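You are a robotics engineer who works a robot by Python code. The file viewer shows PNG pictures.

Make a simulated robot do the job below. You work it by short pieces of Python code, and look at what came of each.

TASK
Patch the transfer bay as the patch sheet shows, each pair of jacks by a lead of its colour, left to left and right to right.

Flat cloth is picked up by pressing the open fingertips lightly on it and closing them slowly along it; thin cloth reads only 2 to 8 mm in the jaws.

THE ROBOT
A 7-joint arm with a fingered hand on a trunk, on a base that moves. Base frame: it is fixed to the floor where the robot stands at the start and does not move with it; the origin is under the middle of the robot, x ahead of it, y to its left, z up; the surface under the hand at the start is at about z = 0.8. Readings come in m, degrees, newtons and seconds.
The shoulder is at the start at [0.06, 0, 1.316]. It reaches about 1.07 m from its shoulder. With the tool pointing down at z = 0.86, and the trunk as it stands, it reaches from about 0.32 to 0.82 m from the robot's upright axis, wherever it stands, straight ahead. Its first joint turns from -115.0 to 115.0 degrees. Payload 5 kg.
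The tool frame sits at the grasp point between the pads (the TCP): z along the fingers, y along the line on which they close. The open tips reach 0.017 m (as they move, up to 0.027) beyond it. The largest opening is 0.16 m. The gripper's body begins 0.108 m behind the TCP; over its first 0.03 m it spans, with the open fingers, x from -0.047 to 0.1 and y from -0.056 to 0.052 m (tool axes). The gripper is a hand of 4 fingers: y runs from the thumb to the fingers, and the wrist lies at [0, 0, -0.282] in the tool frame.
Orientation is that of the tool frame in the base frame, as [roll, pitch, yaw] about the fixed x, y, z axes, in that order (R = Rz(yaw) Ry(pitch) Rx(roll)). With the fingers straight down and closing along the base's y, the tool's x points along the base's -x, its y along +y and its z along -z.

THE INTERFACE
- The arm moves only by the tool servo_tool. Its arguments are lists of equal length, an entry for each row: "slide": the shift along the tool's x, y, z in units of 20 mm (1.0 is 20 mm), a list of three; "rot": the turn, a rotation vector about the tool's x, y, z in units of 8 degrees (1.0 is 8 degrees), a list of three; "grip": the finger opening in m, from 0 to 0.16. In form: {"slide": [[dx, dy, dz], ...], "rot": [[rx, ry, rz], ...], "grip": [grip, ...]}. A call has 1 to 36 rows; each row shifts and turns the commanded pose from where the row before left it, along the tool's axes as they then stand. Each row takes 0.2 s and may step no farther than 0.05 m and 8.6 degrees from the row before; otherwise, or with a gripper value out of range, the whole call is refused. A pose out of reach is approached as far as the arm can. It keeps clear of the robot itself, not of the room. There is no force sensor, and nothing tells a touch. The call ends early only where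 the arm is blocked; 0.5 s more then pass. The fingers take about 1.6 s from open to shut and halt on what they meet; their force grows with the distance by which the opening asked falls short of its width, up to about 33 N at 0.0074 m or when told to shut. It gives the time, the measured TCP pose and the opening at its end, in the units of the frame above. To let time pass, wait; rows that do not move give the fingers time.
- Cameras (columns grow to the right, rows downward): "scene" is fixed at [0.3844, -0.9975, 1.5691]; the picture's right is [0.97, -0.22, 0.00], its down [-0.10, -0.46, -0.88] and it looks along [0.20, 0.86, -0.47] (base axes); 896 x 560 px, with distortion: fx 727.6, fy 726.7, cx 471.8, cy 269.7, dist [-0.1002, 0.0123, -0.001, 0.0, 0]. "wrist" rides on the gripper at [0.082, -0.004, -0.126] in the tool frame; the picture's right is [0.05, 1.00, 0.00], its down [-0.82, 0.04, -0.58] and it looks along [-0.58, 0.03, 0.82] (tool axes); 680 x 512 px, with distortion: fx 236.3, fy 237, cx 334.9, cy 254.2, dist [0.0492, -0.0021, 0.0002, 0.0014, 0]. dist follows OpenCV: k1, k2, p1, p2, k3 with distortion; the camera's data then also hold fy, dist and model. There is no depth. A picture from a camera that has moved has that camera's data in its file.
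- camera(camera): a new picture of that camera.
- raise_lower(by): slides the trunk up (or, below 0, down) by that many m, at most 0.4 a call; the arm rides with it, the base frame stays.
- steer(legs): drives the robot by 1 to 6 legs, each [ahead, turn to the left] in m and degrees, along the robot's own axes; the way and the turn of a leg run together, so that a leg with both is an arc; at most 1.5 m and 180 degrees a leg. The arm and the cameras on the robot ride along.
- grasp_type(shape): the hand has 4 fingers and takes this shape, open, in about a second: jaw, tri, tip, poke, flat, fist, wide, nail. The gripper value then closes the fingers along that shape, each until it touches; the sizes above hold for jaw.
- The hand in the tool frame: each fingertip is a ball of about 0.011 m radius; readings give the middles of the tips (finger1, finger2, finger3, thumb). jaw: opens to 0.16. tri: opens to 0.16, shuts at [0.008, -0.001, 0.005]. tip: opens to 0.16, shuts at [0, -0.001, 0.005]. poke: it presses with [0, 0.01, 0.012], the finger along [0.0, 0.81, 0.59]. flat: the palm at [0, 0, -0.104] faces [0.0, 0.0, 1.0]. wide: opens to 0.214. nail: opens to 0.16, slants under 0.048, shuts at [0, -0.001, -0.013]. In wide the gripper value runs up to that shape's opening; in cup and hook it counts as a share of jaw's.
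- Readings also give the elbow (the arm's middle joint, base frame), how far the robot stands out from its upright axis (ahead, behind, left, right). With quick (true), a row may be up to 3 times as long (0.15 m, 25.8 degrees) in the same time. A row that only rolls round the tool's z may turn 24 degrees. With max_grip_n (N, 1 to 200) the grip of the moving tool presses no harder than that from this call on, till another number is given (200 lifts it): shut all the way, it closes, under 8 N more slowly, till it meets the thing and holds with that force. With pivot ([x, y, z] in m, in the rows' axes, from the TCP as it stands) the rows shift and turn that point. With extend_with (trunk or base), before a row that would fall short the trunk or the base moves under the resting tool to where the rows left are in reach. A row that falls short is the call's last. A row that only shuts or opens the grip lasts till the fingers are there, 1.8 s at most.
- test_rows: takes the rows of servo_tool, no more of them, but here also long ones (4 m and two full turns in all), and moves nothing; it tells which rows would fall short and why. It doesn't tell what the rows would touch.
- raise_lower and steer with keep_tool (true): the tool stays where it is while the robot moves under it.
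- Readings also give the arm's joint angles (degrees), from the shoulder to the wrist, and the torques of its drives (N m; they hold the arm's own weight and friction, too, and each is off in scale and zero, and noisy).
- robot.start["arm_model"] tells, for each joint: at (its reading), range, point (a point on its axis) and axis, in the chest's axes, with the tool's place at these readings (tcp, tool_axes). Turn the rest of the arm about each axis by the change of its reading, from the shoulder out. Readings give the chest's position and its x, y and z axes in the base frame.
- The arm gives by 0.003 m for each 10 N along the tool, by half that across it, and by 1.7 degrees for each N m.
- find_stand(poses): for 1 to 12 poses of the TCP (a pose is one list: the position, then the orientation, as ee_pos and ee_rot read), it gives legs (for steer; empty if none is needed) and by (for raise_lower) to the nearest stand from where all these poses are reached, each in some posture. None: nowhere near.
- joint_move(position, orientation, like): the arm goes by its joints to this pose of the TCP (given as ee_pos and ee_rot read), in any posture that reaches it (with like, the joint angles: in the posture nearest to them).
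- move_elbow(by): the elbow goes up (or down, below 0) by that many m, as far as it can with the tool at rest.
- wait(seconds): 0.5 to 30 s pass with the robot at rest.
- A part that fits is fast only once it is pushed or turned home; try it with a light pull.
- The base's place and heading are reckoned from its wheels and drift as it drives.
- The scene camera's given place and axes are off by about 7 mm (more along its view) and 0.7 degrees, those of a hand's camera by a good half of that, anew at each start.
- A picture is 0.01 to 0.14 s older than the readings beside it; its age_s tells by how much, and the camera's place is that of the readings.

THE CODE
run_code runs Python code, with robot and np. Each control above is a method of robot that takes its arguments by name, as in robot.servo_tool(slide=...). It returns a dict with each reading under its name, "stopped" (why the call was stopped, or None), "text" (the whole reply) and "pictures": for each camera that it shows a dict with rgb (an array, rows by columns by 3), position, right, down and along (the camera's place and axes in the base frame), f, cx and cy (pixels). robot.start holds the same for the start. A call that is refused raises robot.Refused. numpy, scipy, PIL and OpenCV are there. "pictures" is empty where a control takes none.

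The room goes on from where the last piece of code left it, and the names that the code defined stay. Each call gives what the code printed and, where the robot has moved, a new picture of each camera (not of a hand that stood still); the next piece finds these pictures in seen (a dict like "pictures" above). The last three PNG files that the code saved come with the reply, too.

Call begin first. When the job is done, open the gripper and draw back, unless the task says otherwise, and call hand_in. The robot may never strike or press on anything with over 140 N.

Request:
begin()

```text
The code runs in /workdir/runs/start0.
time: 0.0
ee_pos: [0.5111, 0.0523, 1.2108]
ee_rot: [179.9, 0.0, 180.0]
grip_width: 0.1599
shape: jaw
fingertips: [[0.03, 0.0896, 0.0063], [0.0002, 0.09, 0.0064], [-0.0306, 0.0902, 0.0076], [-0.0002, -0.0913, 0.0035]]
joint angles: [9.3, 11.2, 17.5, 114.8, -21.5, 64.0, -97.0]
joint torques: [1.26, -16.33, 0.16, -11.94, -0.08, 0.08, -0.11]
elbow: [0.1739, -0.0058, 1.6885]
trunk travel left (down, up): [-0.925, 0.065]
robot x, y, heading: [0.0019, 0.003, 0.1]
stands out: [0.568, 0.302, 0.345, 0.345]
chest position: [-0.0001, 0.0008, 1.3161]
chest axes: [[1.0, 0.0, 0.0], [0.0, 1.0, -0.0001], [0.0, 0.0001, 1.0]]
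at 0 s; pictures: scene, wrist
```

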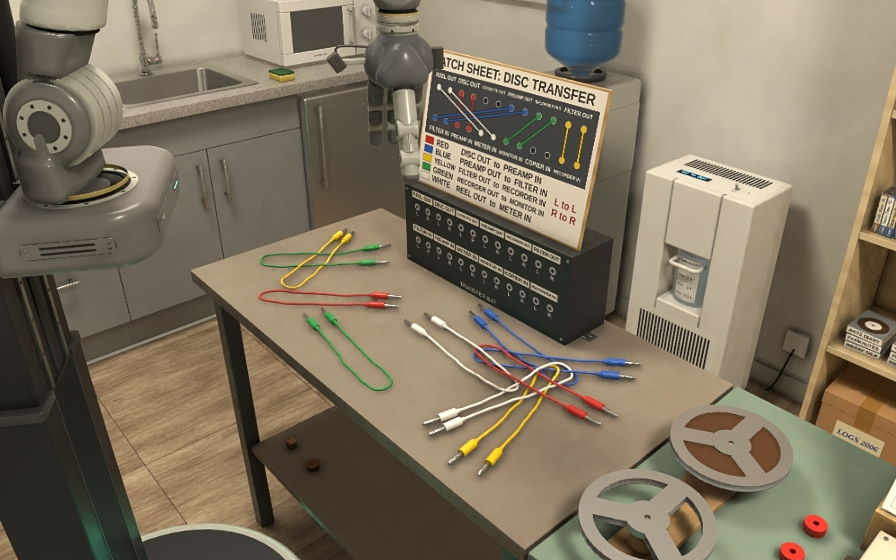

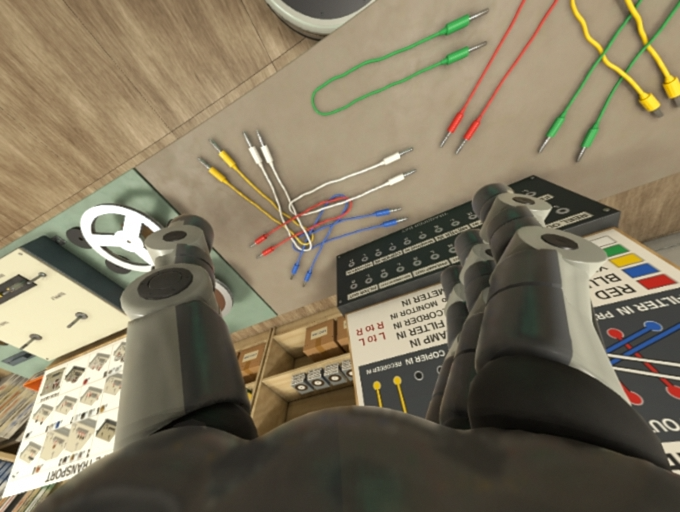

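```python
import cv2, json
from PIL import Image
print(robot.start.keys())
for k,v in robot.start.items():
    if k not in('pictures',): print(k, v)
for k,v in robot.start['pictures'].items():
    print(k,{a:b for a,b in v.items() if a!='rgb'})
def crop(rgb,box,s,name):
    x0,y0,x1,y1=box
    im=cv2.resize(rgb[y0:y1,x0:x1],None,fx=s,fy=s,interpolation=cv2.INTER_CUBIC)
    Image.fromarray(im).save(name)
S0=robot.start['pictures']['scene']; W0=robot.start['pictures']['wrist']
crop(S0['rgb'],(390,40,630,350),4,'a.png')
crop(S0['rgb'],(230,210,660,490),3,'b.png')
```

```text
dict_keys(['stopped', 'text', 'time', 'ee_pos', 'ee_rot', 'grip_width', 'shape', 'fingertips', 'joint angles', 'joint torques', 'elbow', 'trunk travel left (down, up)', 'robot x, y, heading', 'stands out', 'chest position', 'chest axes', 'pictures', 'arm_model'])
stopped None
text time: 0.0
ee_pos: [0.5111, 0.0523, 1.2108]
ee_rot: [179.9, 0.0, 180.0]
grip_width: 0.1599
shape: jaw
fingertips: [[0.03, 0.0896, 0.0063], [0.0002, 0.09, 0.0064], [-0.0306, 0.0902, 0.0076], [-0.0002, -0.0913, 0.0035]]
joint angles: [9.3, 11.2, 17.5, 114.8, -21.5, 64.0, -97.0]
joint torques: [1.26, -16.33, 0.16, -11.94, -0.08, 0.08, -0.11]
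elbow: [0.1739, -0.0058, 1.6885]
trunk travel left (down, up): [-0.925, 0.065]
robot x, y, heading: [0.0019, 0.003, 0.1]
stands out: [0.568, 0.302, 0.345, 0.345]
chest position: [-0.0001, 0.0008, 1.3161]
chest axes: [[1.0, 0.0, 0.0], [0.0, 1.0, -0.0001], [0.0, 0.0001, 1.0]]
time 0.0
ee_pos [0.5111, 0.0523, 1.2108]
ee_rot [179.9, 0.0, 180.0]
grip_width 0.1599
shape jaw
fingertips [[0.03, 0.0896, 0.0063], [0.0002, 0.09, 0.0064], [-0.0306, 0.0902, 0.0076], [-0.0002, -0.0913, 0.0035]]
joint angles [9.3, 11.2, 17.5, 114.8, -21.5, 64.0, -97.0]
joint torques [1.26, -16.33, 0.16, -11.94, -0.08, 0.08, -0.11]
elbow [0.1739, -0.0058, 1.6885]
trunk travel left (down, up) [-0.925, 0.065]
robot x, y, heading [0.0019, 0.003, 0.1]
stands out [0.568, 0.302, 0.345, 0.345]
chest position [-0.0001, 0.0008, 1.3161]
chest axes [[1.0, 0.0, 0.0], [0.0, 1.0, -0.0001], [0.0, 0.0001, 1.0]]
arm_model {'at': [9.27, 11.22, 17.55, 114.75, -21.48, 63.98, -96.99], 'range': [[-112.0, 112.0], [-18.0, 155.0], [-147.0, 147.0], [2.0, 147.0], [-164.0, 164.0], [-164.0, 164.0], [-172.0, 172.0]], 'point': [[0.06, -0.0001, -0.0999], [0.0599, -0.0001, 0.0001], [0.0822, -0.0038, 0.1139], [0.1726, -0.0065, 0.3722], [0.2965, 0.0133, 0.3315], [0.5109, 0.0525, 0.1767], [0.5109, 0.0525, 0.1067]], 'axis': [[0.0, 0.0001, -1.0], [0.161, 0.987, 0.0001], [0.1919, -0.0314, 0.9809], [-0.1384, 0.9886, 0.0587], [0.802, 0.1466, -0.5791], [0.1054, 0.8595, -0.5002], [0.0, 0.0, -1.0]], 'slides': [False, False, False, False, False, False, False], 'tcp': [0.5109, 0.0525, -0.105], 'tool_axes': [[-1.0, 0.0001, 0.0], [0.0001, 1.0, 0.0], [0.0, 0.0, -1.0]]}
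scene {'position': array([ 0.3844, -0.9975,  1.5691]), 'right': array([ 0.9748, -0.2233,  0.    ]), 'down': array([-0.1042, -0.455 , -0.8844]), 'along': array([ 0.1975,  0.862 , -0.4668]), 'f': 727.6, 'cx': 471.8, 'cy': 269.7, 'fy': 726.7, 'dist': array([-0.1002,  0.0123, -0.001 ,  0.    ,  0.    ]), 'model': 'radial', 'age_s': 0.094}
wrist {'position': array([0.4284, 0.0464, 1.3364]), 'right': array([-5.070e-02,  9.987e-01, -1.000e-04]), 'down': array([0.8153, 0.0414, 0.5776]), 'along': array([ 0.5769,  0.0292, -0.8163]), 'f': 236.3, 'cx': 334.9, 'cy': 254.2, 'fy': 237.0, 'dist': array([ 0.0492, -0.0021,  0.0002,  0.0014,  0.    ]), 'model': 'radial', 'age_s': 0.095}
at 0 s; pictures: a.png, b.png
```

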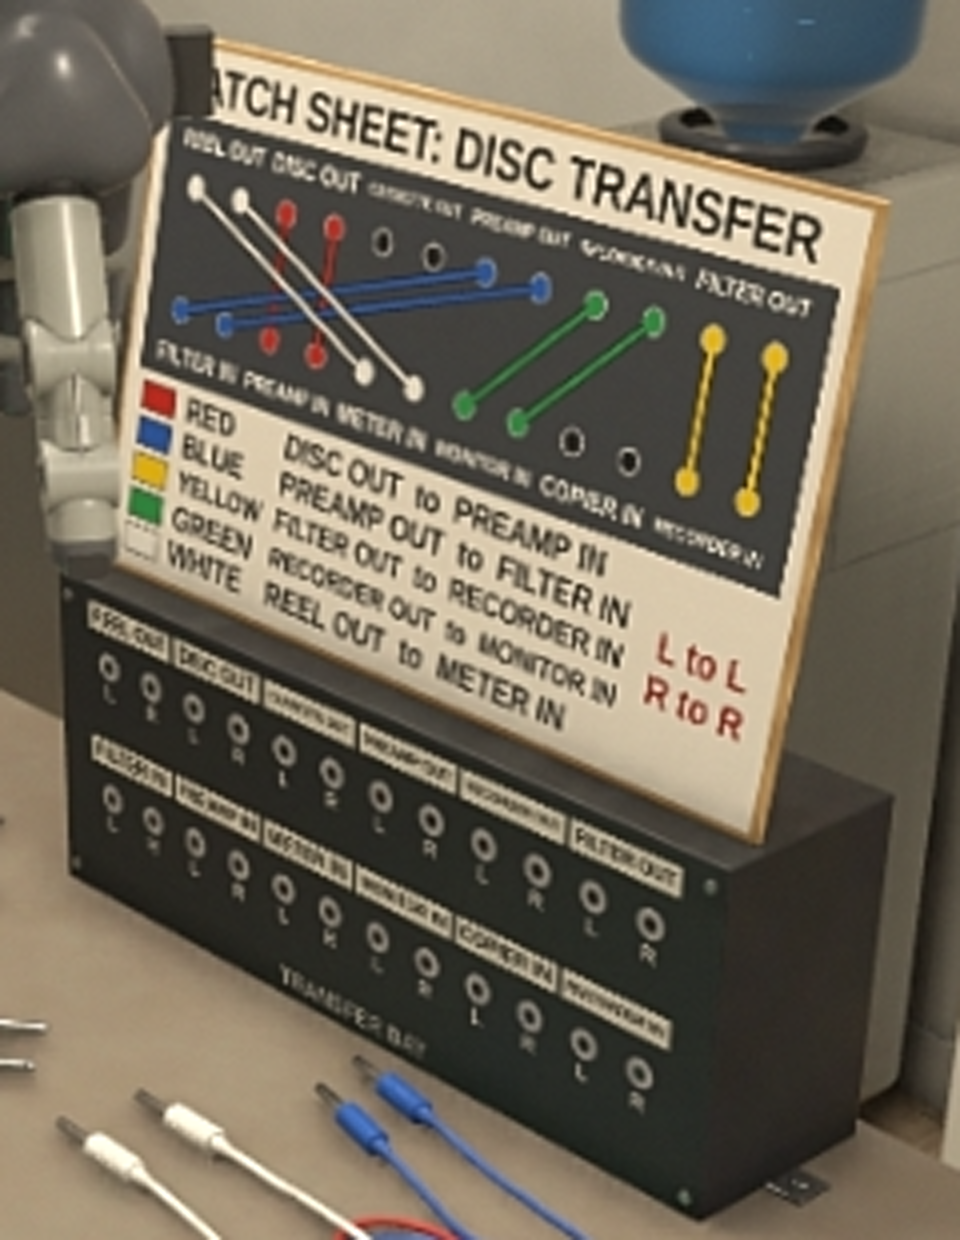

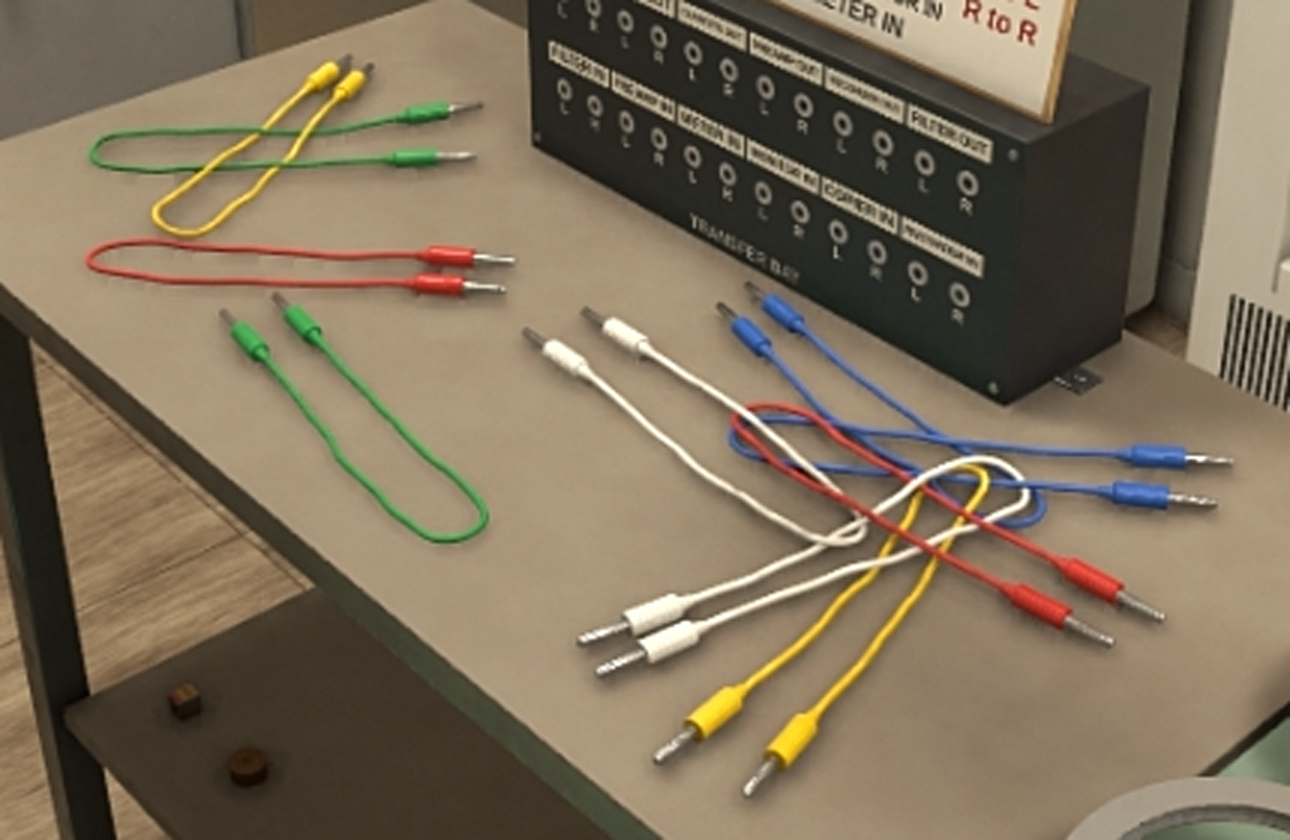

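```python
from scipy.spatial.transform import Rotation as Rot
np.set_printoptions(precision=4,suppress=True,linewidth=160)
def Kof(P): return np.array([[P['f'],0,P['cx']],[0,P.get('fy',P['f']),P['cy']],[0,0,1.]])
def Rof(P):
    M=np.stack([P['right'],P['down'],P['along']],1); u,s,vt=np.linalg.svd(M); return u@vt
def ray(P,uv):
    n=cv2.undistortPointsIter(np.array(uv,float).reshape(-1,1,2),Kof(P),np.array(P['dist'],float),None,None,(3,50,1e-10)).reshape(-1,2)
    d=np.c_[n,np.ones(len(n))]@Rof(P).T
    return d/np.linalg.norm(d,axis=1,keepdims=True)
def proj(P,X):
    X=np.atleast_2d(np.array(X,float)); c=(X-P['position'])@Rof(P)
    uv,_=cv2.projectPoints(c.reshape(-1,1,3),np.zeros(3),np.zeros(3),Kof(P),np.array(P['dist'],float))
    return uv.reshape(-1,2)
def onz(P,uv,z):
    d=ray(P,uv); t=(z-P['position'][2])/d[:,2]; return P['position']+d*t[:,None]
def tri(obs):
    A=np.zeros((3,3));b=np.zeros(3)
    for P,uv in obs:
        d=ray(P,uv)[0];M=np.eye(3)-np.outer(d,d);A+=M;b+=M@P['position']
    X=np.linalg.solve(A,b); return X,[np.round(proj(P,X)[0]-uv,1) for P,uv in obs]
print('table',onz(S0,[(192,271),(383,208),(526,553),(733,386)],0.8))
print('table w',onz(W0,[(135,168),(278,315)],0.8))
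print(tri([(S0,(733,386)),(W0,(278,316))]))
print(tri([(S0,(564,345)),(W0,(337,256))]))
print(tri([(S0,(407,259)),(W0,(533,176))]))
print(tri([(S0,(401,297)),(W0,(459,153))]))
print(tri([(S0,(448,464)),(W0,(211,139))]))
print(tri([(S0,(571,257)),(W0,(340,307))]))
print(tri([(S0,(405,183)),(W0,(620,211))]))
crop(W0['rgb'],(320,160,640,330),4,'a.png')
```

```text
table [[ 0.0836  0.5591  0.8   ]
 [ 0.5556  0.8253  0.8   ]
 [ 0.6008 -0.3723  0.8   ]
 [ 1.0595 -0.1078  0.8   ]]
table w [[ 0.603  -0.3759  0.8   ]
 [ 1.0675 -0.1136  0.8   ]]
(array([ 1.0586, -0.1118,  0.8067]), [array([ 1.4, -1.7]), array([-0.1, -1.2])])
(array([0.8064, 0.0713, 0.8097]), [array([-0.,  0.]), array([0., 0.])])
(array([0.5705, 0.4708, 0.8196]), [array([ 0.3, -0.1]), array([ 0.1, -0.4])])
(array([0.5319, 0.3032, 0.8185]), [array([-0.2,  0.1]), array([-0.1,  0.3])])
(array([ 0.5318, -0.1957,  0.8119]), [array([ 0., -0.]), array([-0., -0.])])
(array([0.8093, 0.0766, 0.9911]), [array([-0.2,  0.3]), array([0. , 0.3])])
(array([0.5699, 0.4682, 1.0029]), [array([-1.2,  0.7]), array([-0.4,  2.1])])
at 0 s; pictures: a.png
```

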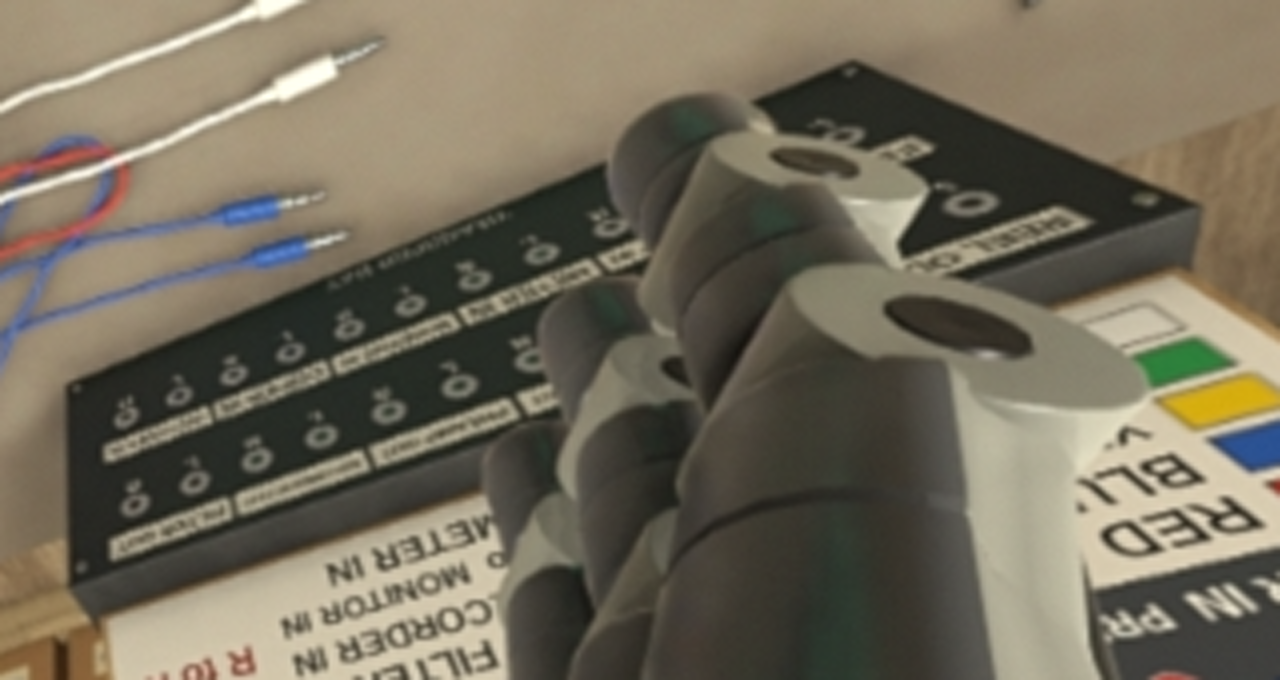

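```python
import os,pickle
ST={'r':robot.start}
def Rr(rpy): return Rot.from_euler('xyz',rpy,degrees=True).as_matrix()
def rpy(R): return Rot.from_matrix(R).as_euler('xyz',degrees=True)
def cur(): return np.array(ST['r']['ee_pos'],float),Rr(ST['r']['ee_rot'])
def upd(r):
    if 'ee_pos' in r: ST['r']=r
    if r.get('stopped'): print('STOPPED:',r['stopped'])
    return r
def show(r=None):
    r=r or ST['r']; print('t',r['time'],'p',r['ee_pos'],r['ee_rot'],'g',r['grip_width'],'q',r['joint angles'])
G={'g':0.16}
def grip(g,n=1,**kw):
    G['g']=g
    return upd(robot.servo_tool(slide=[[0,0,0]]*n,rot=[[0,0,0]]*n,grip=[g]*n,**kw))
r=upd(robot.grasp_type(shape='nail')); print(r['text'])
ims=[]
for g in (0.048,0.03,0.014):
    r=grip(g); print(g,r['grip_width'],r['fingertips'],list(r['pictures']))
    w=robot.camera(camera='wrist')['pictures']['wrist']; s=robot.camera(camera='scene')['pictures']['scene']
    ims.append(np.hstack([cv2.resize(w['rgb'][130:430,190:540],None,fx=1.5,fy=1.5),cv2.resize(s['rgb'][40:190,320:470],None,fx=3,fy=3)]))
A=np.vstack(ims)
r=upd(robot.grasp_type(shape='tip')); ims=[]
for g in (0.048,0.03,0.014):
    r=grip(g); print(g,r['grip_width'],r['fingertips'])
    w=robot.camera(camera='wrist')['pictures']['wrist']; s=robot.camera(camera='scene')['pictures']['scene']
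    ims.append(np.hstack([cv2.resize(w['rgb'][130:430,190:540],None,fx=1.5,fy=1.5),cv2.resize(s['rgb'][40:190,320:470],None,fx=3,fy=3)]))
Image.fromarray(A).save('a.png');Image.fromarray(np.vstack(ims)).save('b.png')
print(r['text'])
```

```text
time: 0.9
ee_pos: [0.5111, 0.0523, 1.2108]
ee_rot: [179.9, 0.0, 180.0]
grip_width: 0.1599
shape: nail
fingertips: [[0.0299, 0.1219, -0.0124], [0.0002, 0.09, 0.0064], [-0.0299, 0.1215, -0.0123], [0.0005, -0.093, 0.0037]]
joint angles: [9.3, 11.2, 17.5, 114.8, -21.5, 64.0, -97.0]
joint torques: [1.87, -15.86, 0.26, -11.84, -0.1, 0.0, -0.15]
elbow: [0.1739, -0.0058, 1.6885]
trunk travel left (down, up): [-0.925, 0.065]
robot x, y, heading: [0.0019, 0.003, 0.1]
stands out: [0.568, 0.302, 0.345, 0.345]
chest position: [-0.0001, 0.0008, 1.3161]
chest axes: [[1.0, 0.0, -0.0001], [0.0, 1.0, -0.0001], [0.0001, 0.0001, 1.0]]
0.048 0.0481 [[0.0295, 0.1232, -0.0139], [0.0005, 0.0339, -0.0114], [-0.03, 0.1238, -0.0138], [0.0001, -0.0357, -0.0144]] []
0.03 0.027 [[0.0295, 0.1232, -0.0139], [0.0, 0.0249, -0.012], [-0.03, 0.1238, -0.0138], [0.0003, -0.0272, -0.0144]] []
0.014 0.0132 [[0.0297, 0.1252, -0.0153], [0.0003, 0.0165, -0.0118], [-0.0305, 0.1247, -0.0151], [-0.0001, -0.0192, -0.0138]] []
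0.048 0.0469 [[0.0296, 0.1242, -0.0145], [0.0002, 0.0328, 0.0057], [-0.0301, 0.1234, -0.0157], [-0.0001, -0.0364, 0.0033]]
0.03 0.0288 [[0.0296, 0.1242, -0.0145], [0.0002, 0.0241, 0.0057], [-0.0301, 0.1234, -0.0157], [0.0003, -0.0264, 0.0035]]
0.014 0.0119 [[0.0305, 0.1229, -0.0137], [-0.0005, 0.0114, 0.0054], [-0.0297, 0.1228, -0.0129], [0.0002, -0.0163, 0.0025]]
time: 12.6
ee_pos: [0.5111, 0.0523, 1.2108]
ee_rot: [179.9, 0.0, 180.0]
grip_width: 0.0119
shape: tip
fingertips: [[0.0305, 0.1229, -0.0137], [-0.0005, 0.0114, 0.0054], [-0.0297, 0.1228, -0.0129], [0.0002, -0.0163, 0.0025]]
joint angles: [9.3, 11.2, 17.5, 114.8, -21.5, 64.0, -97.0]
joint torques: [3.04, -15.31, 0.25, -11.76, -0.1, 0.04, -0.15]
elbow: [0.1739, -0.0058, 1.6885]
joints allow a turn about the tool's z of: [280.0, -80.0]
trunk travel left (down, up): [-0.925, 0.065]
robot x, y, heading: [0.0019, 0.003, 0.1]
stands out: [0.568, 0.302, 0.345, 0.345]
chest position: [-0.0001, 0.0008, 1.3161]
chest axes: [[1.0, 0.0, -0.0001], [0.0, 1.0, -0.0001], [0.0001, 0.0001, 1.0]]
at 13 s; pictures: scene, wrist, a.png, b.png
```

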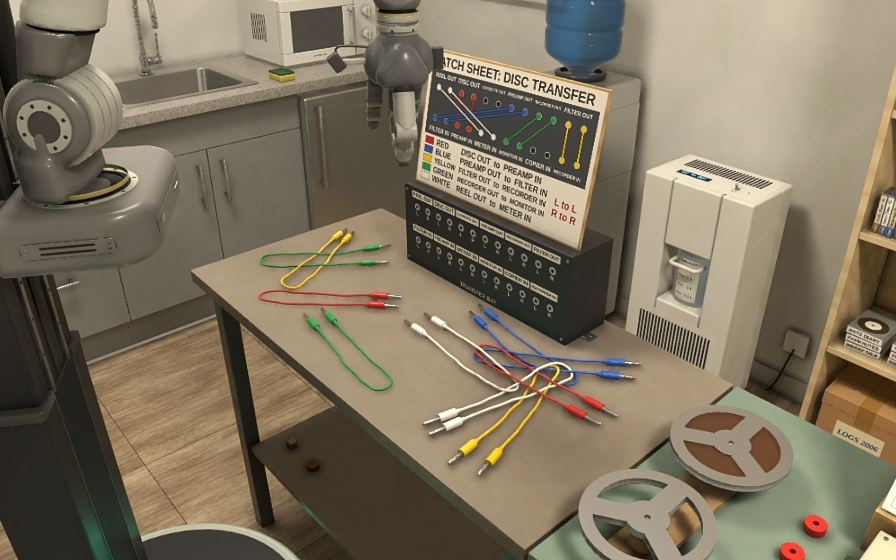

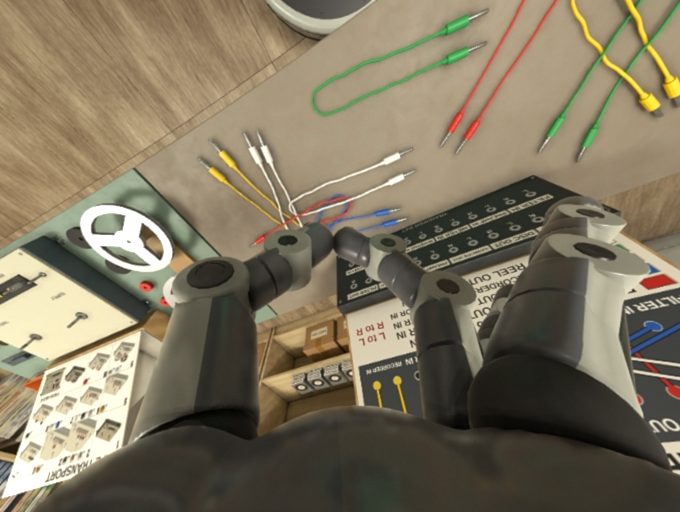

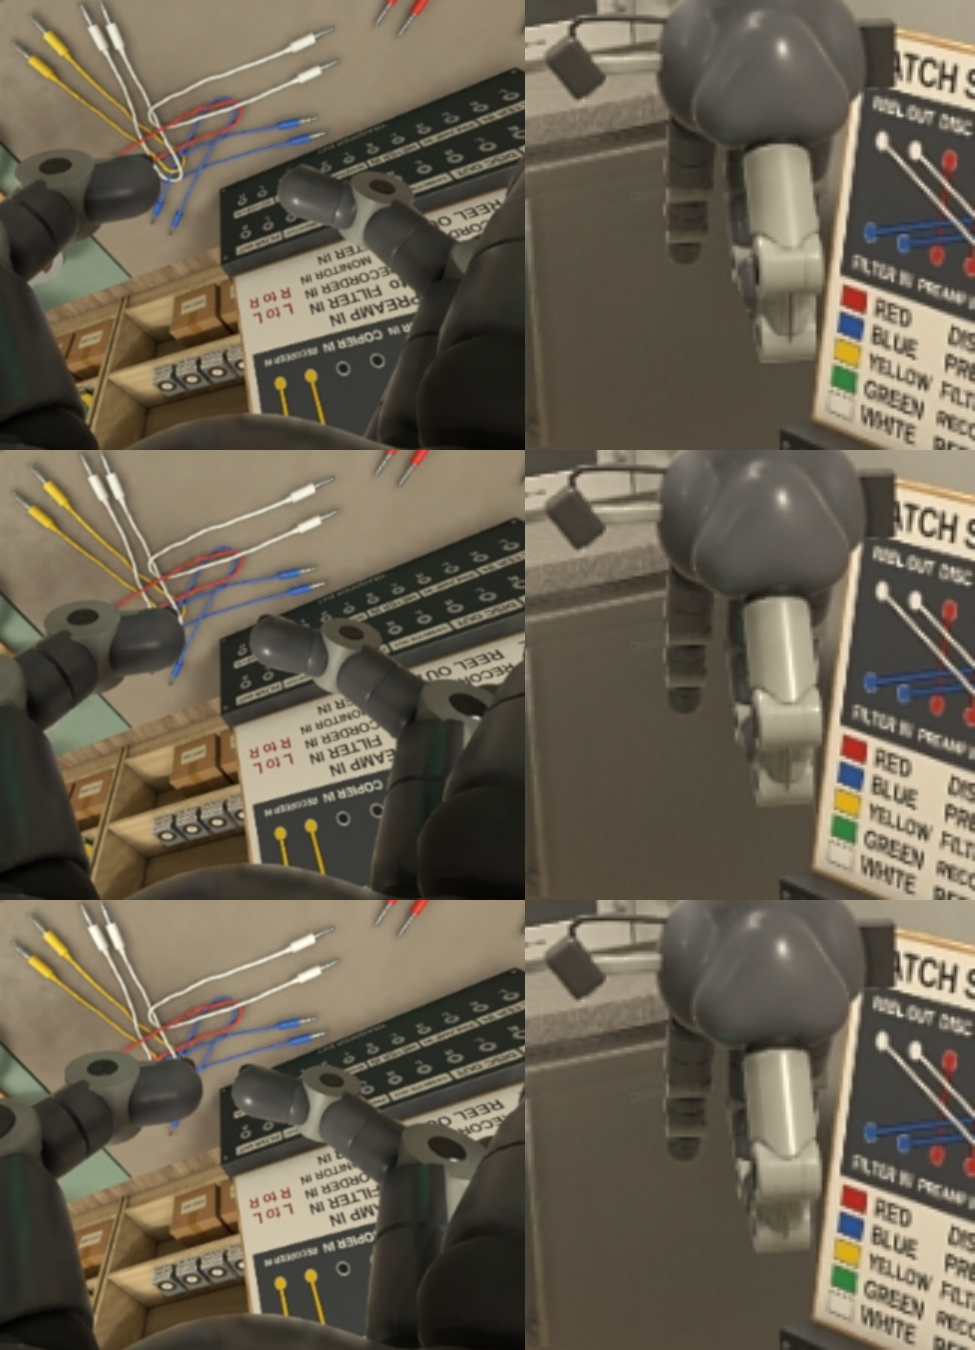

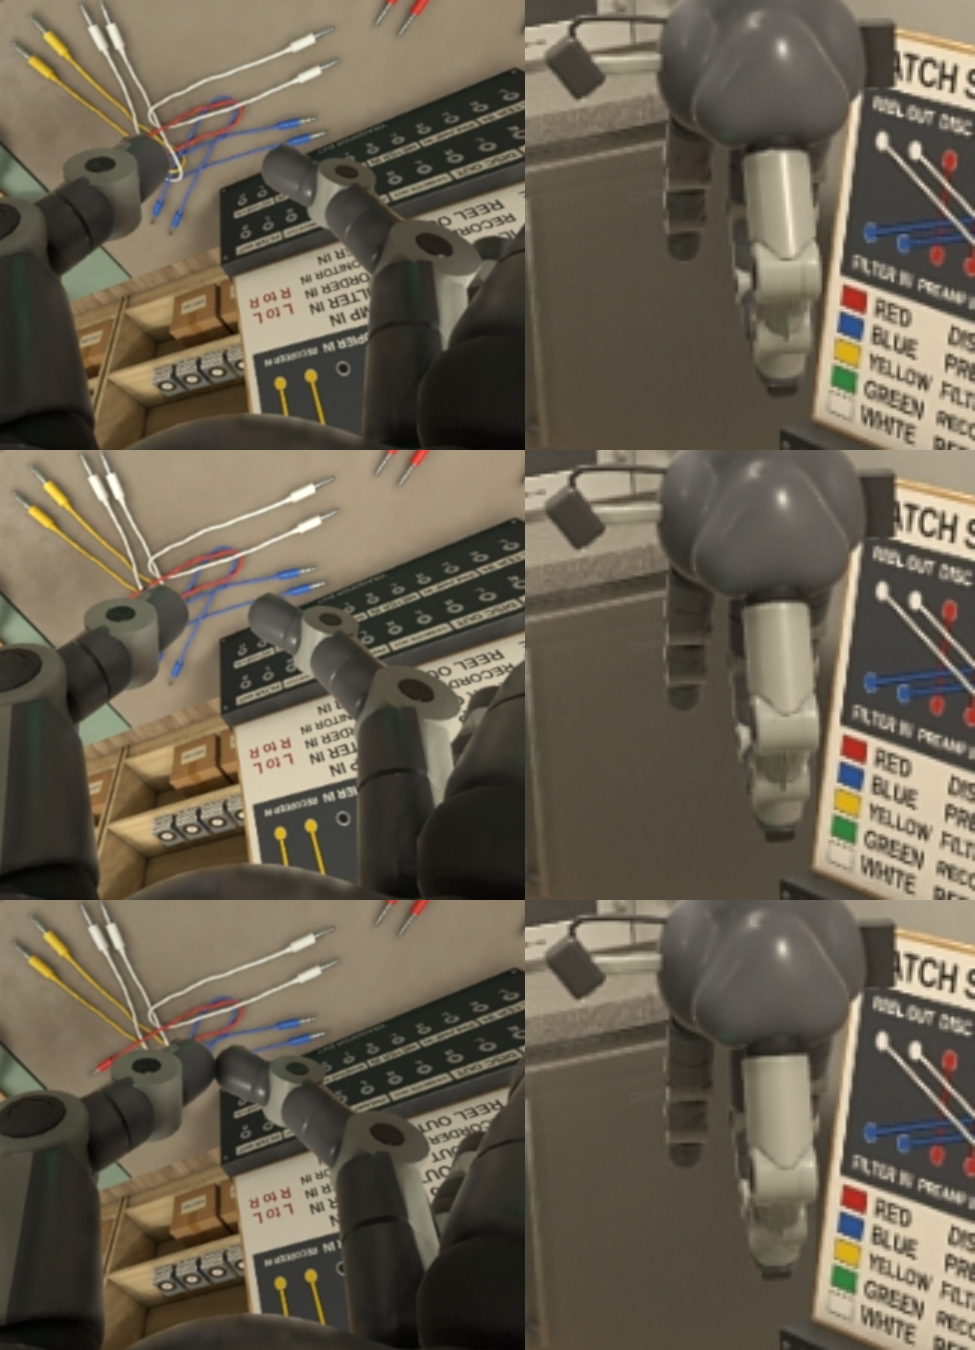

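```python
AM=robot.start['arm_model']
QA=np.array(AM['at']);QR=np.array(AM['range']);PT=np.array(AM['point']);AX=np.array(AM['axis']);AX/=np.linalg.norm(AX,axis=1,keepdims=True)
T0=np.eye(4);T0[:3,:3]=np.array(AM['tool_axes']).T;T0[:3,3]=AM['tcp']
def fk(q,chest=None):
    chest=np.array(ST['r']['chest position']) if chest is None else chest
    T=np.eye(4);T[:3,3]=chest;pts=[];axs=[]
    for i in range(7):
        pts.append(T[:3,:3]@PT[i]+T[:3,3]);axs.append(T[:3,:3]@AX[i])
        R=Rot.from_rotvec(AX[i]*np.radians(q[i]-QA[i])).as_matrix();M=np.eye(4);M[:3,:3]=R;M[:3,3]=PT[i]-R@PT[i];T=T@M
    T=T@T0;return T[:3,3],T[:3,:3],np.array(pts),np.array(axs)
TH=np.radians(30.9);N=np.array([np.cos(TH),np.sin(TH),0]);L=np.array([-np.sin(TH),np.cos(TH),0]);UP=np.array([0,0,1.])
RB=np.stack([N,L,UP],1)
def W(n,l,z): return RB@np.array([n,l,z],float)
def B(p): return np.array(p)@RB
def hd(h): h=np.radians(h); return N*np.cos(h)+L*np.sin(h)
def hand(h,tau,rho=0):
    a=hd(h);lf=np.cross(UP,a);t=np.radians(tau);r=np.radians(rho)
    u=UP*np.cos(r)+lf*np.sin(r)
    z=-u*np.cos(t)+a*np.sin(t);x=a*np.cos(t)+u*np.sin(t)
    return np.stack([x,np.cross(z,x),z],1)
def mkrows(p0,R0,wps):
    sl=[];ro=[]
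    for p,R in wps:
        sl.append((R0.T@(p-p0)/0.02).tolist());ro.append((np.degrees(Rot.from_matrix(R0.T@R).as_rotvec())/8).tolist());p0,R0=p,R
    return sl,ro
def interp(p0,R0,p,R,v=0.03,w=7.0,piv=np.zeros(3)):
    rv=Rot.from_matrix(R0.T@R).as_rotvec();c0=p0+R0@piv;c1=p+R@piv
    n=int(max(1,np.ceil(np.linalg.norm(p-p0)/v),np.ceil(np.degrees(np.linalg.norm(rv))/w)))
    out=[]
    for i in range(1,n+1):
        s=i/n;Ri=R0@Rot.from_rotvec(rv*s).as_matrix();out.append((c0+(c1-c0)*s-Ri@piv,Ri))
    return out
def run(wps,start=None,**kw):
    p0,R0=start or cur()
    sl,ro=mkrows(p0,R0,wps)
    for i in range(0,len(sl),36):
        r=upd(robot.servo_tool(slide=sl[i:i+36],rot=ro[i:i+36],grip=[G['g']]*len(sl[i:i+36]),**kw))
        if r.get('stopped'): break
    return r
def err(p,R):
    p1,R1=cur();return (p1-p)*1000,np.degrees(Rot.from_matrix(R1@R.T).as_rotvec())
def go(p,R=None,v=0.03,w=7.0,**kw):
    p0,R0=cur();R=R0 if R is None else R
    return run(interp(p0,R0,np.array(p,float),R,v,w),**kw)
def path(lst,v=0.03,w=7.0):
    p0,R0=cur();out=[]
    for p,R in lst:
        out+=interp(p0,R0,np.array(p,float),R,v,w);p0,R0=np.array(p,float),R
    return out
def test(lst):
    p0,R0=cur();sl,ro=mkrows(p0,R0,[(np.array(p,float),R) for p,R in lst])
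    r=robot.test_rows(slide=sl,rot=ro,grip=[G['g']]*len(sl));return r['text']
def cam(c='wrist'):
    P=robot.camera(camera=c)['pictures'][c];P['tp'],P['tR']=cur();P['cam']=c;return P
grip(0.10)
print(B(cur()[0]))
print('sheet',B(onz(S0,[(581,251),(414,178),(613,238)],0.995)))
lst=[(W(0.45,-0.15,1.15),hand(90,0)),(W(0.45,-0.12,1.1),hand(0,0)),(W(0.58,-0.12,1.02),hand(0,50))]
print(test(lst))
r=run(path(lst));show();print(err(*lst[-1]))
print(r['text'])
```

```text
[ 0.4654 -0.2176  1.2108]
sheet [[ 0.7602 -0.3514  0.995 ]
 [ 0.7807  0.1369  0.995 ]
 [ 0.846  -0.3584  0.995 ]]
every row is in reach
fingertips at the last pose, as now bent (base frame): [[0.63, 0.093, 1.053], [0.595, 0.146, 1.015], [0.596, 0.073, 1.007], [0.53, 0.25, 1.017]]
t 20.5 p [0.559, 0.1956, 1.0196] [179.7, -49.9, 31.0] g 0.0993 q [16.8, 44.8, 31.9, 139.4, 10.0, -51.5, 74.2]
(array([-0.3026,  0.7139, -0.4   ]), array([-0.217 , -0.0135, -0.1296]))
time: 20.5
ee_pos: [0.559, 0.1956, 1.0196]
ee_rot: [179.7, -49.9, 31.0]
grip_width: 0.0993
shape: tip
fingertips: [[0.0301, 0.1239, -0.0147], [0.0005, 0.0604, 0.0064], [-0.03, 0.1239, -0.0156], [0.0003, -0.0616, 0.0044]]
joint angles: [16.8, 44.8, 31.9, 139.4, 10.0, -51.5, 74.2]
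joint torques: [2.38, -18.3, 4.04, -3.41, -0.75, -1.37, -0.15]
elbow: [0.3491, -0.0633, 1.5691]
joints allow a turn about the tool's z of: [180.0, -360.0]
trunk travel left (down, up): [-0.925, 0.065]
robot x, y, heading: [0.0019, 0.003, 0.1]
stands out: [0.645, 0.302, 0.345, 0.345]
chest position: [-0.0003, 0.001, 1.3163]
chest axes: [[1.0, 0.0, 0.0001], [0.0, 1.0, -0.0003], [-0.0001, 0.0003, 1.0]]
at 20 s; pictures: scene, wrist
```

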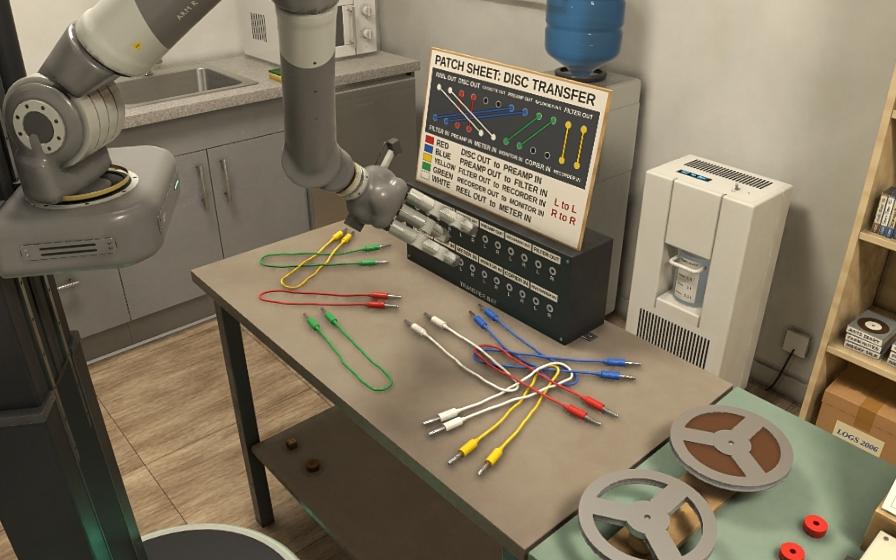

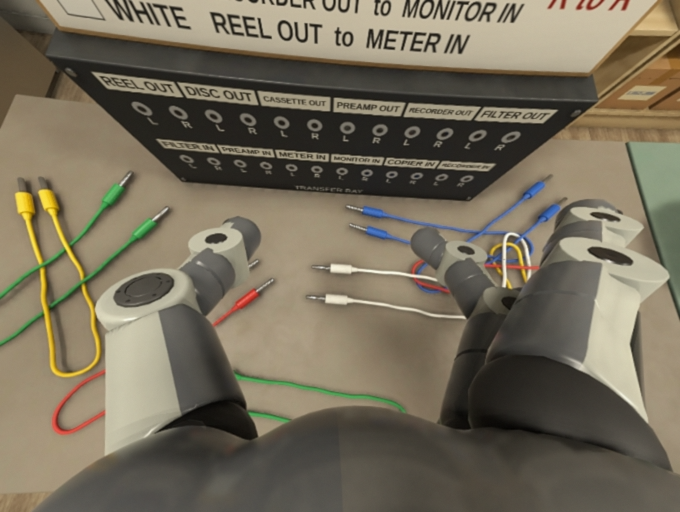

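```python
NP=0.73
def hspheres(g):
    return [('th',(0,-0.011-g/2,0.003),.011),('fi',(0,0.011+g/2,0.006),.011),('thk',(0,-0.03-g/2,-0.018),.014),('fik',(0,0.03+g/2,-0.016),.013),
     ('thk2',(0,-0.055-g/2.5,-0.04),.016),('fik2',(0,0.055+g/2.5,-0.04),.015),('s1',(.03,.124,-.014),.011),('s3',(-.03,.124,-.014),.011),
     ('s1k',(.03,.10,-.05),.015),('s3k',(-.03,.10,-.05),.015),('body',(0,0,-.14),.06),('cam',(.085,0,-.125),.02),('wr',(0,0,-.282),.06)]
def clear(p,R,g=None):
    g=G['g'] if g is None else g;out=[]
    for nm,c,r in hspheres(g):
        x=B(p+R@np.array(c));out.append((x[2]-r-0.805,nm+'/table'))
        def bd(lo,hi): return np.linalg.norm(np.maximum(0,np.maximum(np.array(lo)-x,x-np.array(hi))))
        out.append((bd((NP,-.355,.8),(.86,.115,.997))-r,nm+'/bay'));out.append((bd((.75,-.36,.99),(.86,.12,1.3))-r,nm+'/sheet'))
    return sorted(out)
def pclear(wps): 
    d,n=min(clear(p,R)[0] for p,R in wps);return round(d,4),n
grip(0.03)
CAL=[cam()]
views=[(0.65,-0.02,0.95,0,55,0),(0.65,-0.22,0.95,0,55,0),(0.66,-0.27,0.93,0,45,45),(0.66,-0.12,0.93,0,45,45),(0.66,0.02,0.93,0,45,45),(0.63,0.0,0.96,-25,55,10),(0.63,-0.12,1.0,0,50,-25),(0.63,-0.25,0.97,25,55,0),(0.64,-0.12,0.96,0,70,20)]
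for v in views:
    p,R=W(*v[:3]),hand(*v[3:]);wps=path([(p,R)]);t=test([(p,R)]);c=pclear(wps)
    if not t.startswith('every') or c[0]<0.02: print('skip',v,c,t);continue
    run(wps);CAL.append(cam());print(v,c,err(p,R),ST['r']['joint angles'])
def sheet(ims,cols,name):
    h,w=ims[0].shape[:2];ims=list(ims)+[np.zeros_like(ims[0])]*(-len(ims)%cols)
    Image.fromarray(np.vstack([np.hstack(ims[i:i+cols]) for i in range(0,len(ims),cols)])).save(name)
sheet([P['rgb'][:330] for P in CAL],2,'a.png')
```

```text
(0.65, -0.02, 0.95, 0, 55, 0) (np.float64(0.0633), 's1/bay') (array([-0.413 ,  1.0595, -0.2   ]), array([ 0.0492,  0.0294, -0.0181])) [0.8, 63.5, 32.4, 126.6, 24.0, -68.4, 74.0]
(0.65, -0.22, 0.95, 0, 55, 0) (np.float64(0.0631), 's1/bay') (array([-2.5213, -0.4275, -3.6   ]), array([0.0455, 0.2602, 0.1454])) [21.4, 61.1, 25.5, 119.6, -11.1, -48.2, 78.8]
(0.66, -0.27, 0.93, 0, 45, 45) (np.float64(0.0548), 'fi/bay') (array([ 2.821 , -2.5597,  5.1   ]), array([ 0.1954, -0.0528, -0.0465])) [-10.1, 61.8, 7.2, 115.0, 40.9, -69.4, 46.3]
(0.66, -0.12, 0.93, 0, 45, 45) (np.float64(0.0539), 'fi/bay') (array([-0.2478,  1.2306, -3.7   ]), array([-0.332 , -0.009 , -0.1462])) [-24.5, 63.9, 13.9, 115.8, 63.0, -79.1, 45.7]
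(0.66, 0.02, 0.93, 0, 45, 45) (np.float64(0.0544), 'fi/bay') (array([ 2.048 ,  0.1015, -1.    ]), array([ 0.0689, -0.0914, -0.0966])) [-36.5, 66.3, 20.7, 109.7, 80.3, -85.3, 42.9]
(0.63, 0.0, 0.96, -25, 55, 10) (np.float64(0.0584), 'th/bay') (array([-1.4809,  1.169 ,  1.5   ]), array([ 0.0916, -0.0992,  0.4432])) [-28.2, 59.1, 25.4, 121.1, 74.5, -82.8, 83.1]
(0.63, -0.12, 1.0, 0, 50, -25) (np.float64(0.0782), 'th/bay') (array([ 0.0942, -0.2632,  0.7   ]), array([-0.0471,  0.0661, -0.4084])) [29.0, 56.6, 37.1, 125.9, -27.9, -33.8, 102.9]
(0.63, -0.25, 0.97, 25, 55, 0) (np.float64(0.032), 's1/bay') (array([-1.2662, -0.1148,  1.5   ]), array([-0. , -0. ,  0.5])) [37.1, 62.7, 31.6, 108.5, -85.3, -30.5, 113.3]
(0.64, -0.12, 0.96, 0, 70, 20) (np.float64(0.0425), 's1/bay') (array([ 0.4135, -1.3986,  0.7   ]), array([-0.0814,  0.1119, -0.1596])) [23.6, 80.0, 37.6, 126.5, 8.6, -88.4, 49.5]
at 37 s; pictures: scene, wrist, a.png
```

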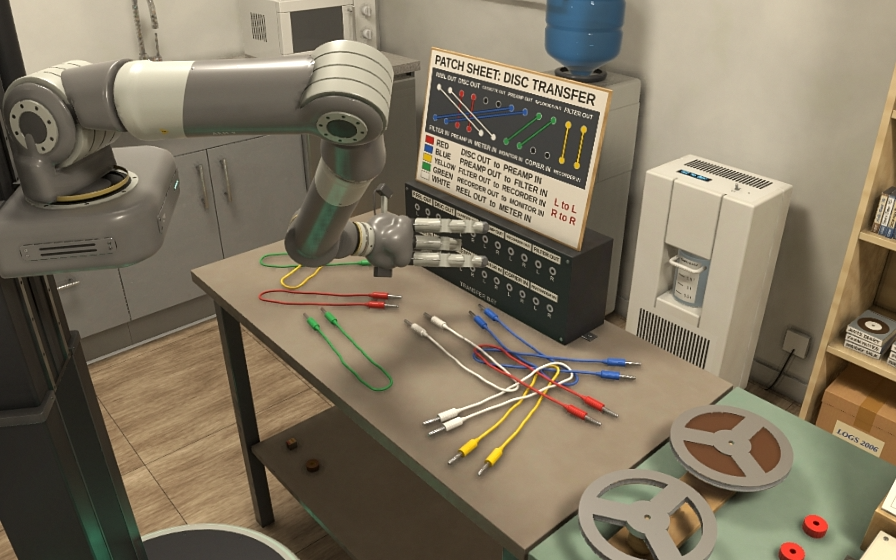

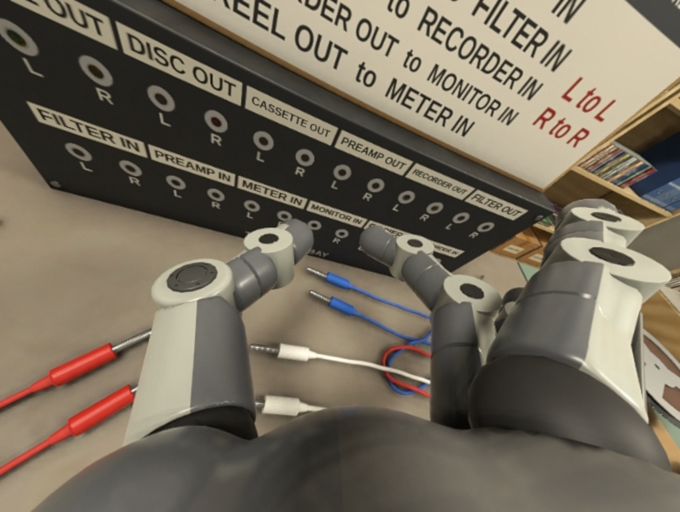

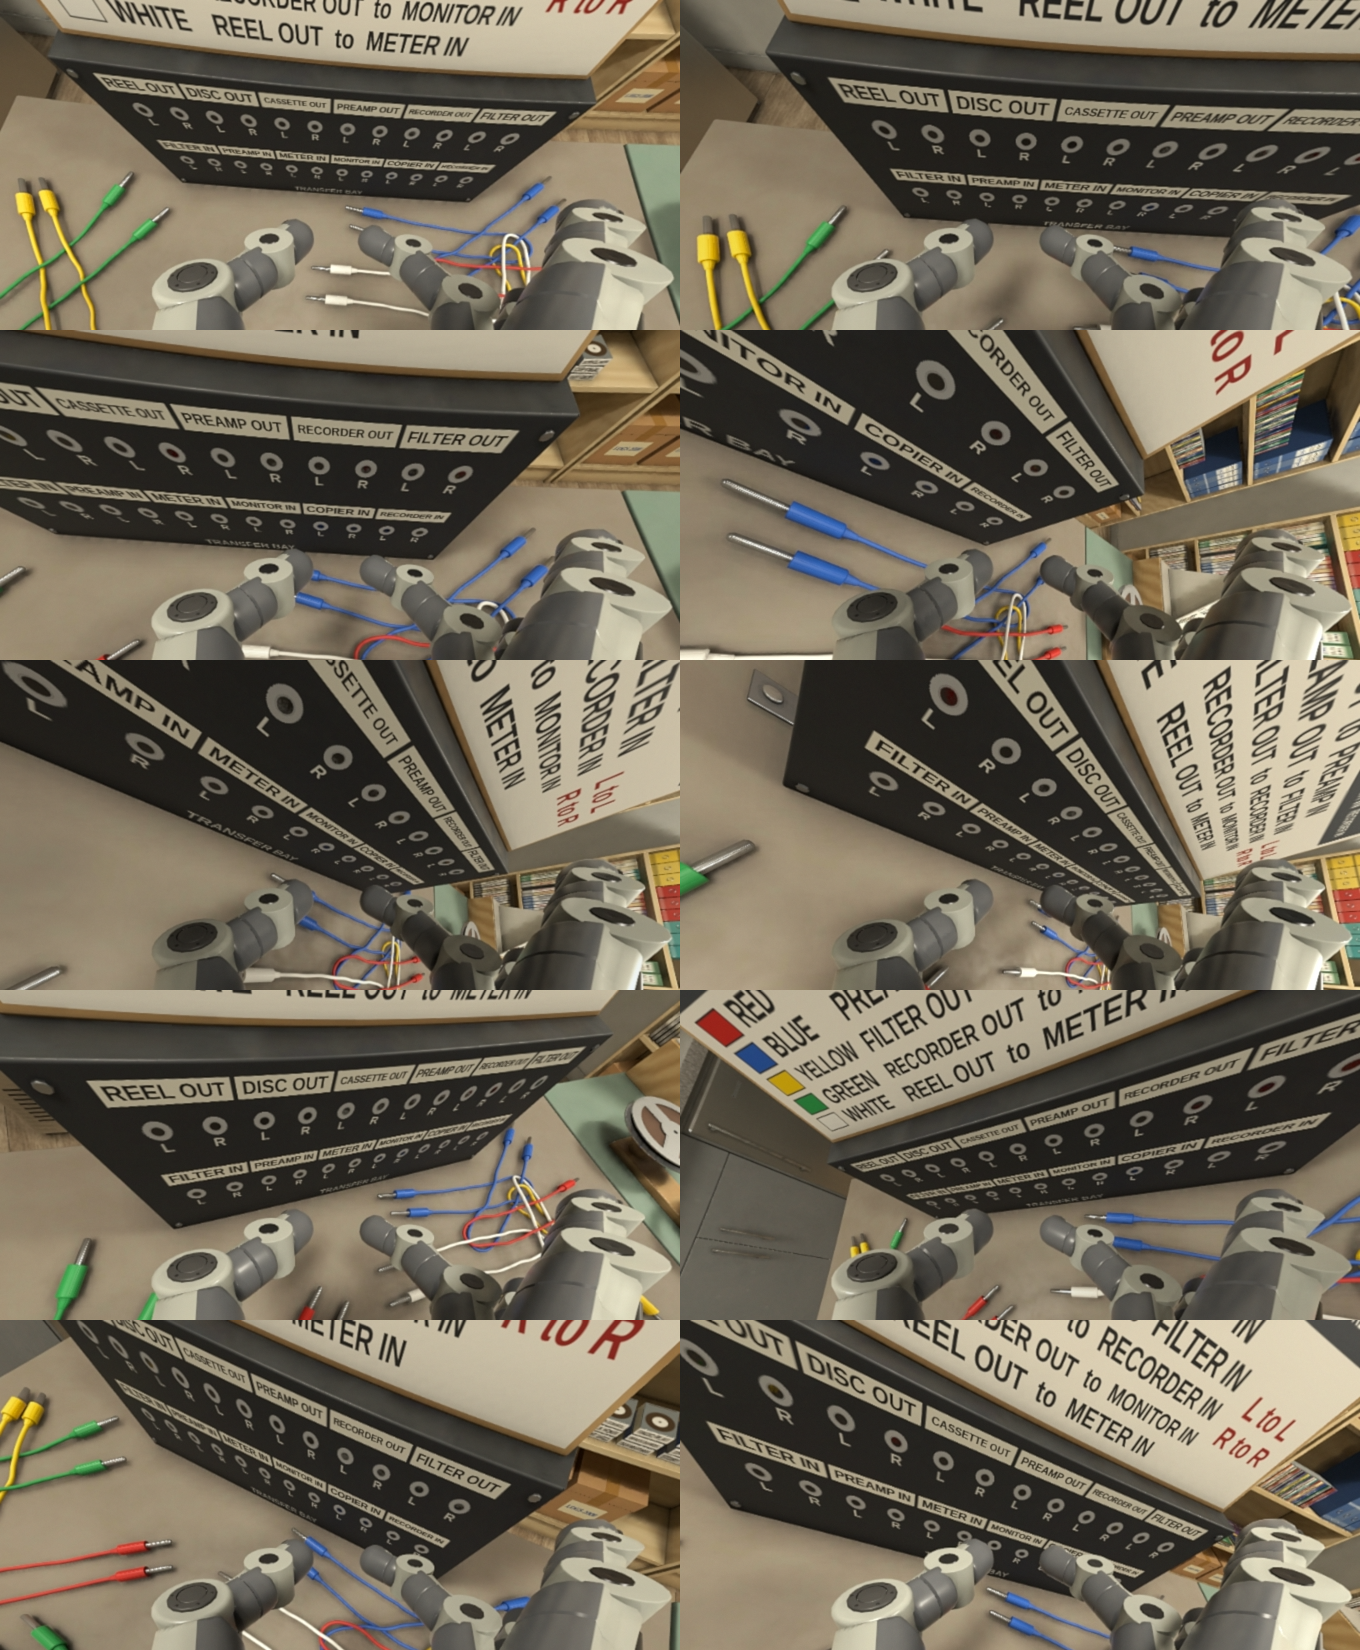

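```python
for P in CAL:
    print((P['tR'].T@(P['position']-P['tp'])), np.degrees(Rot.from_matrix(P['tR'].T@Rof(P)).as_rotvec()),P['age_s'])
for o in ([(CAL[0],(141,110)),(CAL[1],(203,129)),(CAL[5],(268,35))],[(CAL[0],(510,138)),(CAL[2],(461,144)),(CAL[3],(383,162))],[(CAL[0],(186,160)),(CAL[1],(241,192)),(CAL[5],(203,123))],[(CAL[0],(467,179)),(CAL[2],(420,202)),(CAL[3],(313,192))]):
    X,e=tri(o);print(B(X),e)
show();r=upd(robot.wait(seconds=1));show();
r=robot.camera(camera='wrist');print(r['text'],r.keys())
```

```text
[ 0.0815 -0.0017 -0.1279] [-28.1342 -26.9003  84.0345] 0.082
[ 0.0818 -0.0025 -0.1267] [-28.1219 -26.7777  84.0646] 0.111
[ 0.0806 -0.0025 -0.1259] [-28.0618 -26.7583  83.9455] 0.105
[ 0.0822 -0.0053 -0.1255] [-28.1069 -26.6226  84.0598] 0.099
[ 0.0811 -0.0022 -0.1262] [-27.9987 -26.7538  84.0515] 0.11
[ 0.081  -0.0023 -0.128 ] [-28.0455 -26.6401  84.0393] 0.089
[ 0.0813 -0.0008 -0.1252] [-28.1993 -26.6225  84.0078] 0.083
[ 0.0819 -0.0028 -0.1269] [-28.1217 -26.8493  84.1398] 0.103
[ 0.0799 -0.005  -0.127 ] [-28.0801 -26.6487  84.0449] 0.105
[ 0.0809 -0.0036 -0.1252] [-28.1167 -26.6811  83.9213] 0.083
[0.739  0.082  0.9461] [array([ 0.3, -1.7]), array([-1.5,  0.7]), array([-0.2,  3.4])]
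[ 0.732  -0.3118  0.9452] [array([ 0.3, -0.8]), array([-0.4,  0.8]), array([-0.1,  0.4])]
[0.739  0.0816 0.8657] [array([ 0.9, -0.9]), array([-1.5,  0.8]), array([0.4, 0.8])]
[ 0.7322 -0.3125  0.865 ] [array([-0.2, -0.1]), array([-0.1,  0.9]), array([ 0.5, -0.7])]
t 37.4 p [0.6112, 0.2243, 0.9607] [133.4, -61.9, 73.8] g 0.0299 q [23.6, 80.0, 37.6, 126.5, 8.6, -88.4, 49.5]
t 38.4 p [0.6113, 0.225, 0.9599] [133.4, -62.0, 73.7] g 0.0299 q [23.7, 80.1, 37.6, 126.5, 8.3, -88.3, 49.7]
taken dict_keys(['stopped', 'text', 'taken', 'pictures'])
at 38 s; pictures: scene, wrist
```

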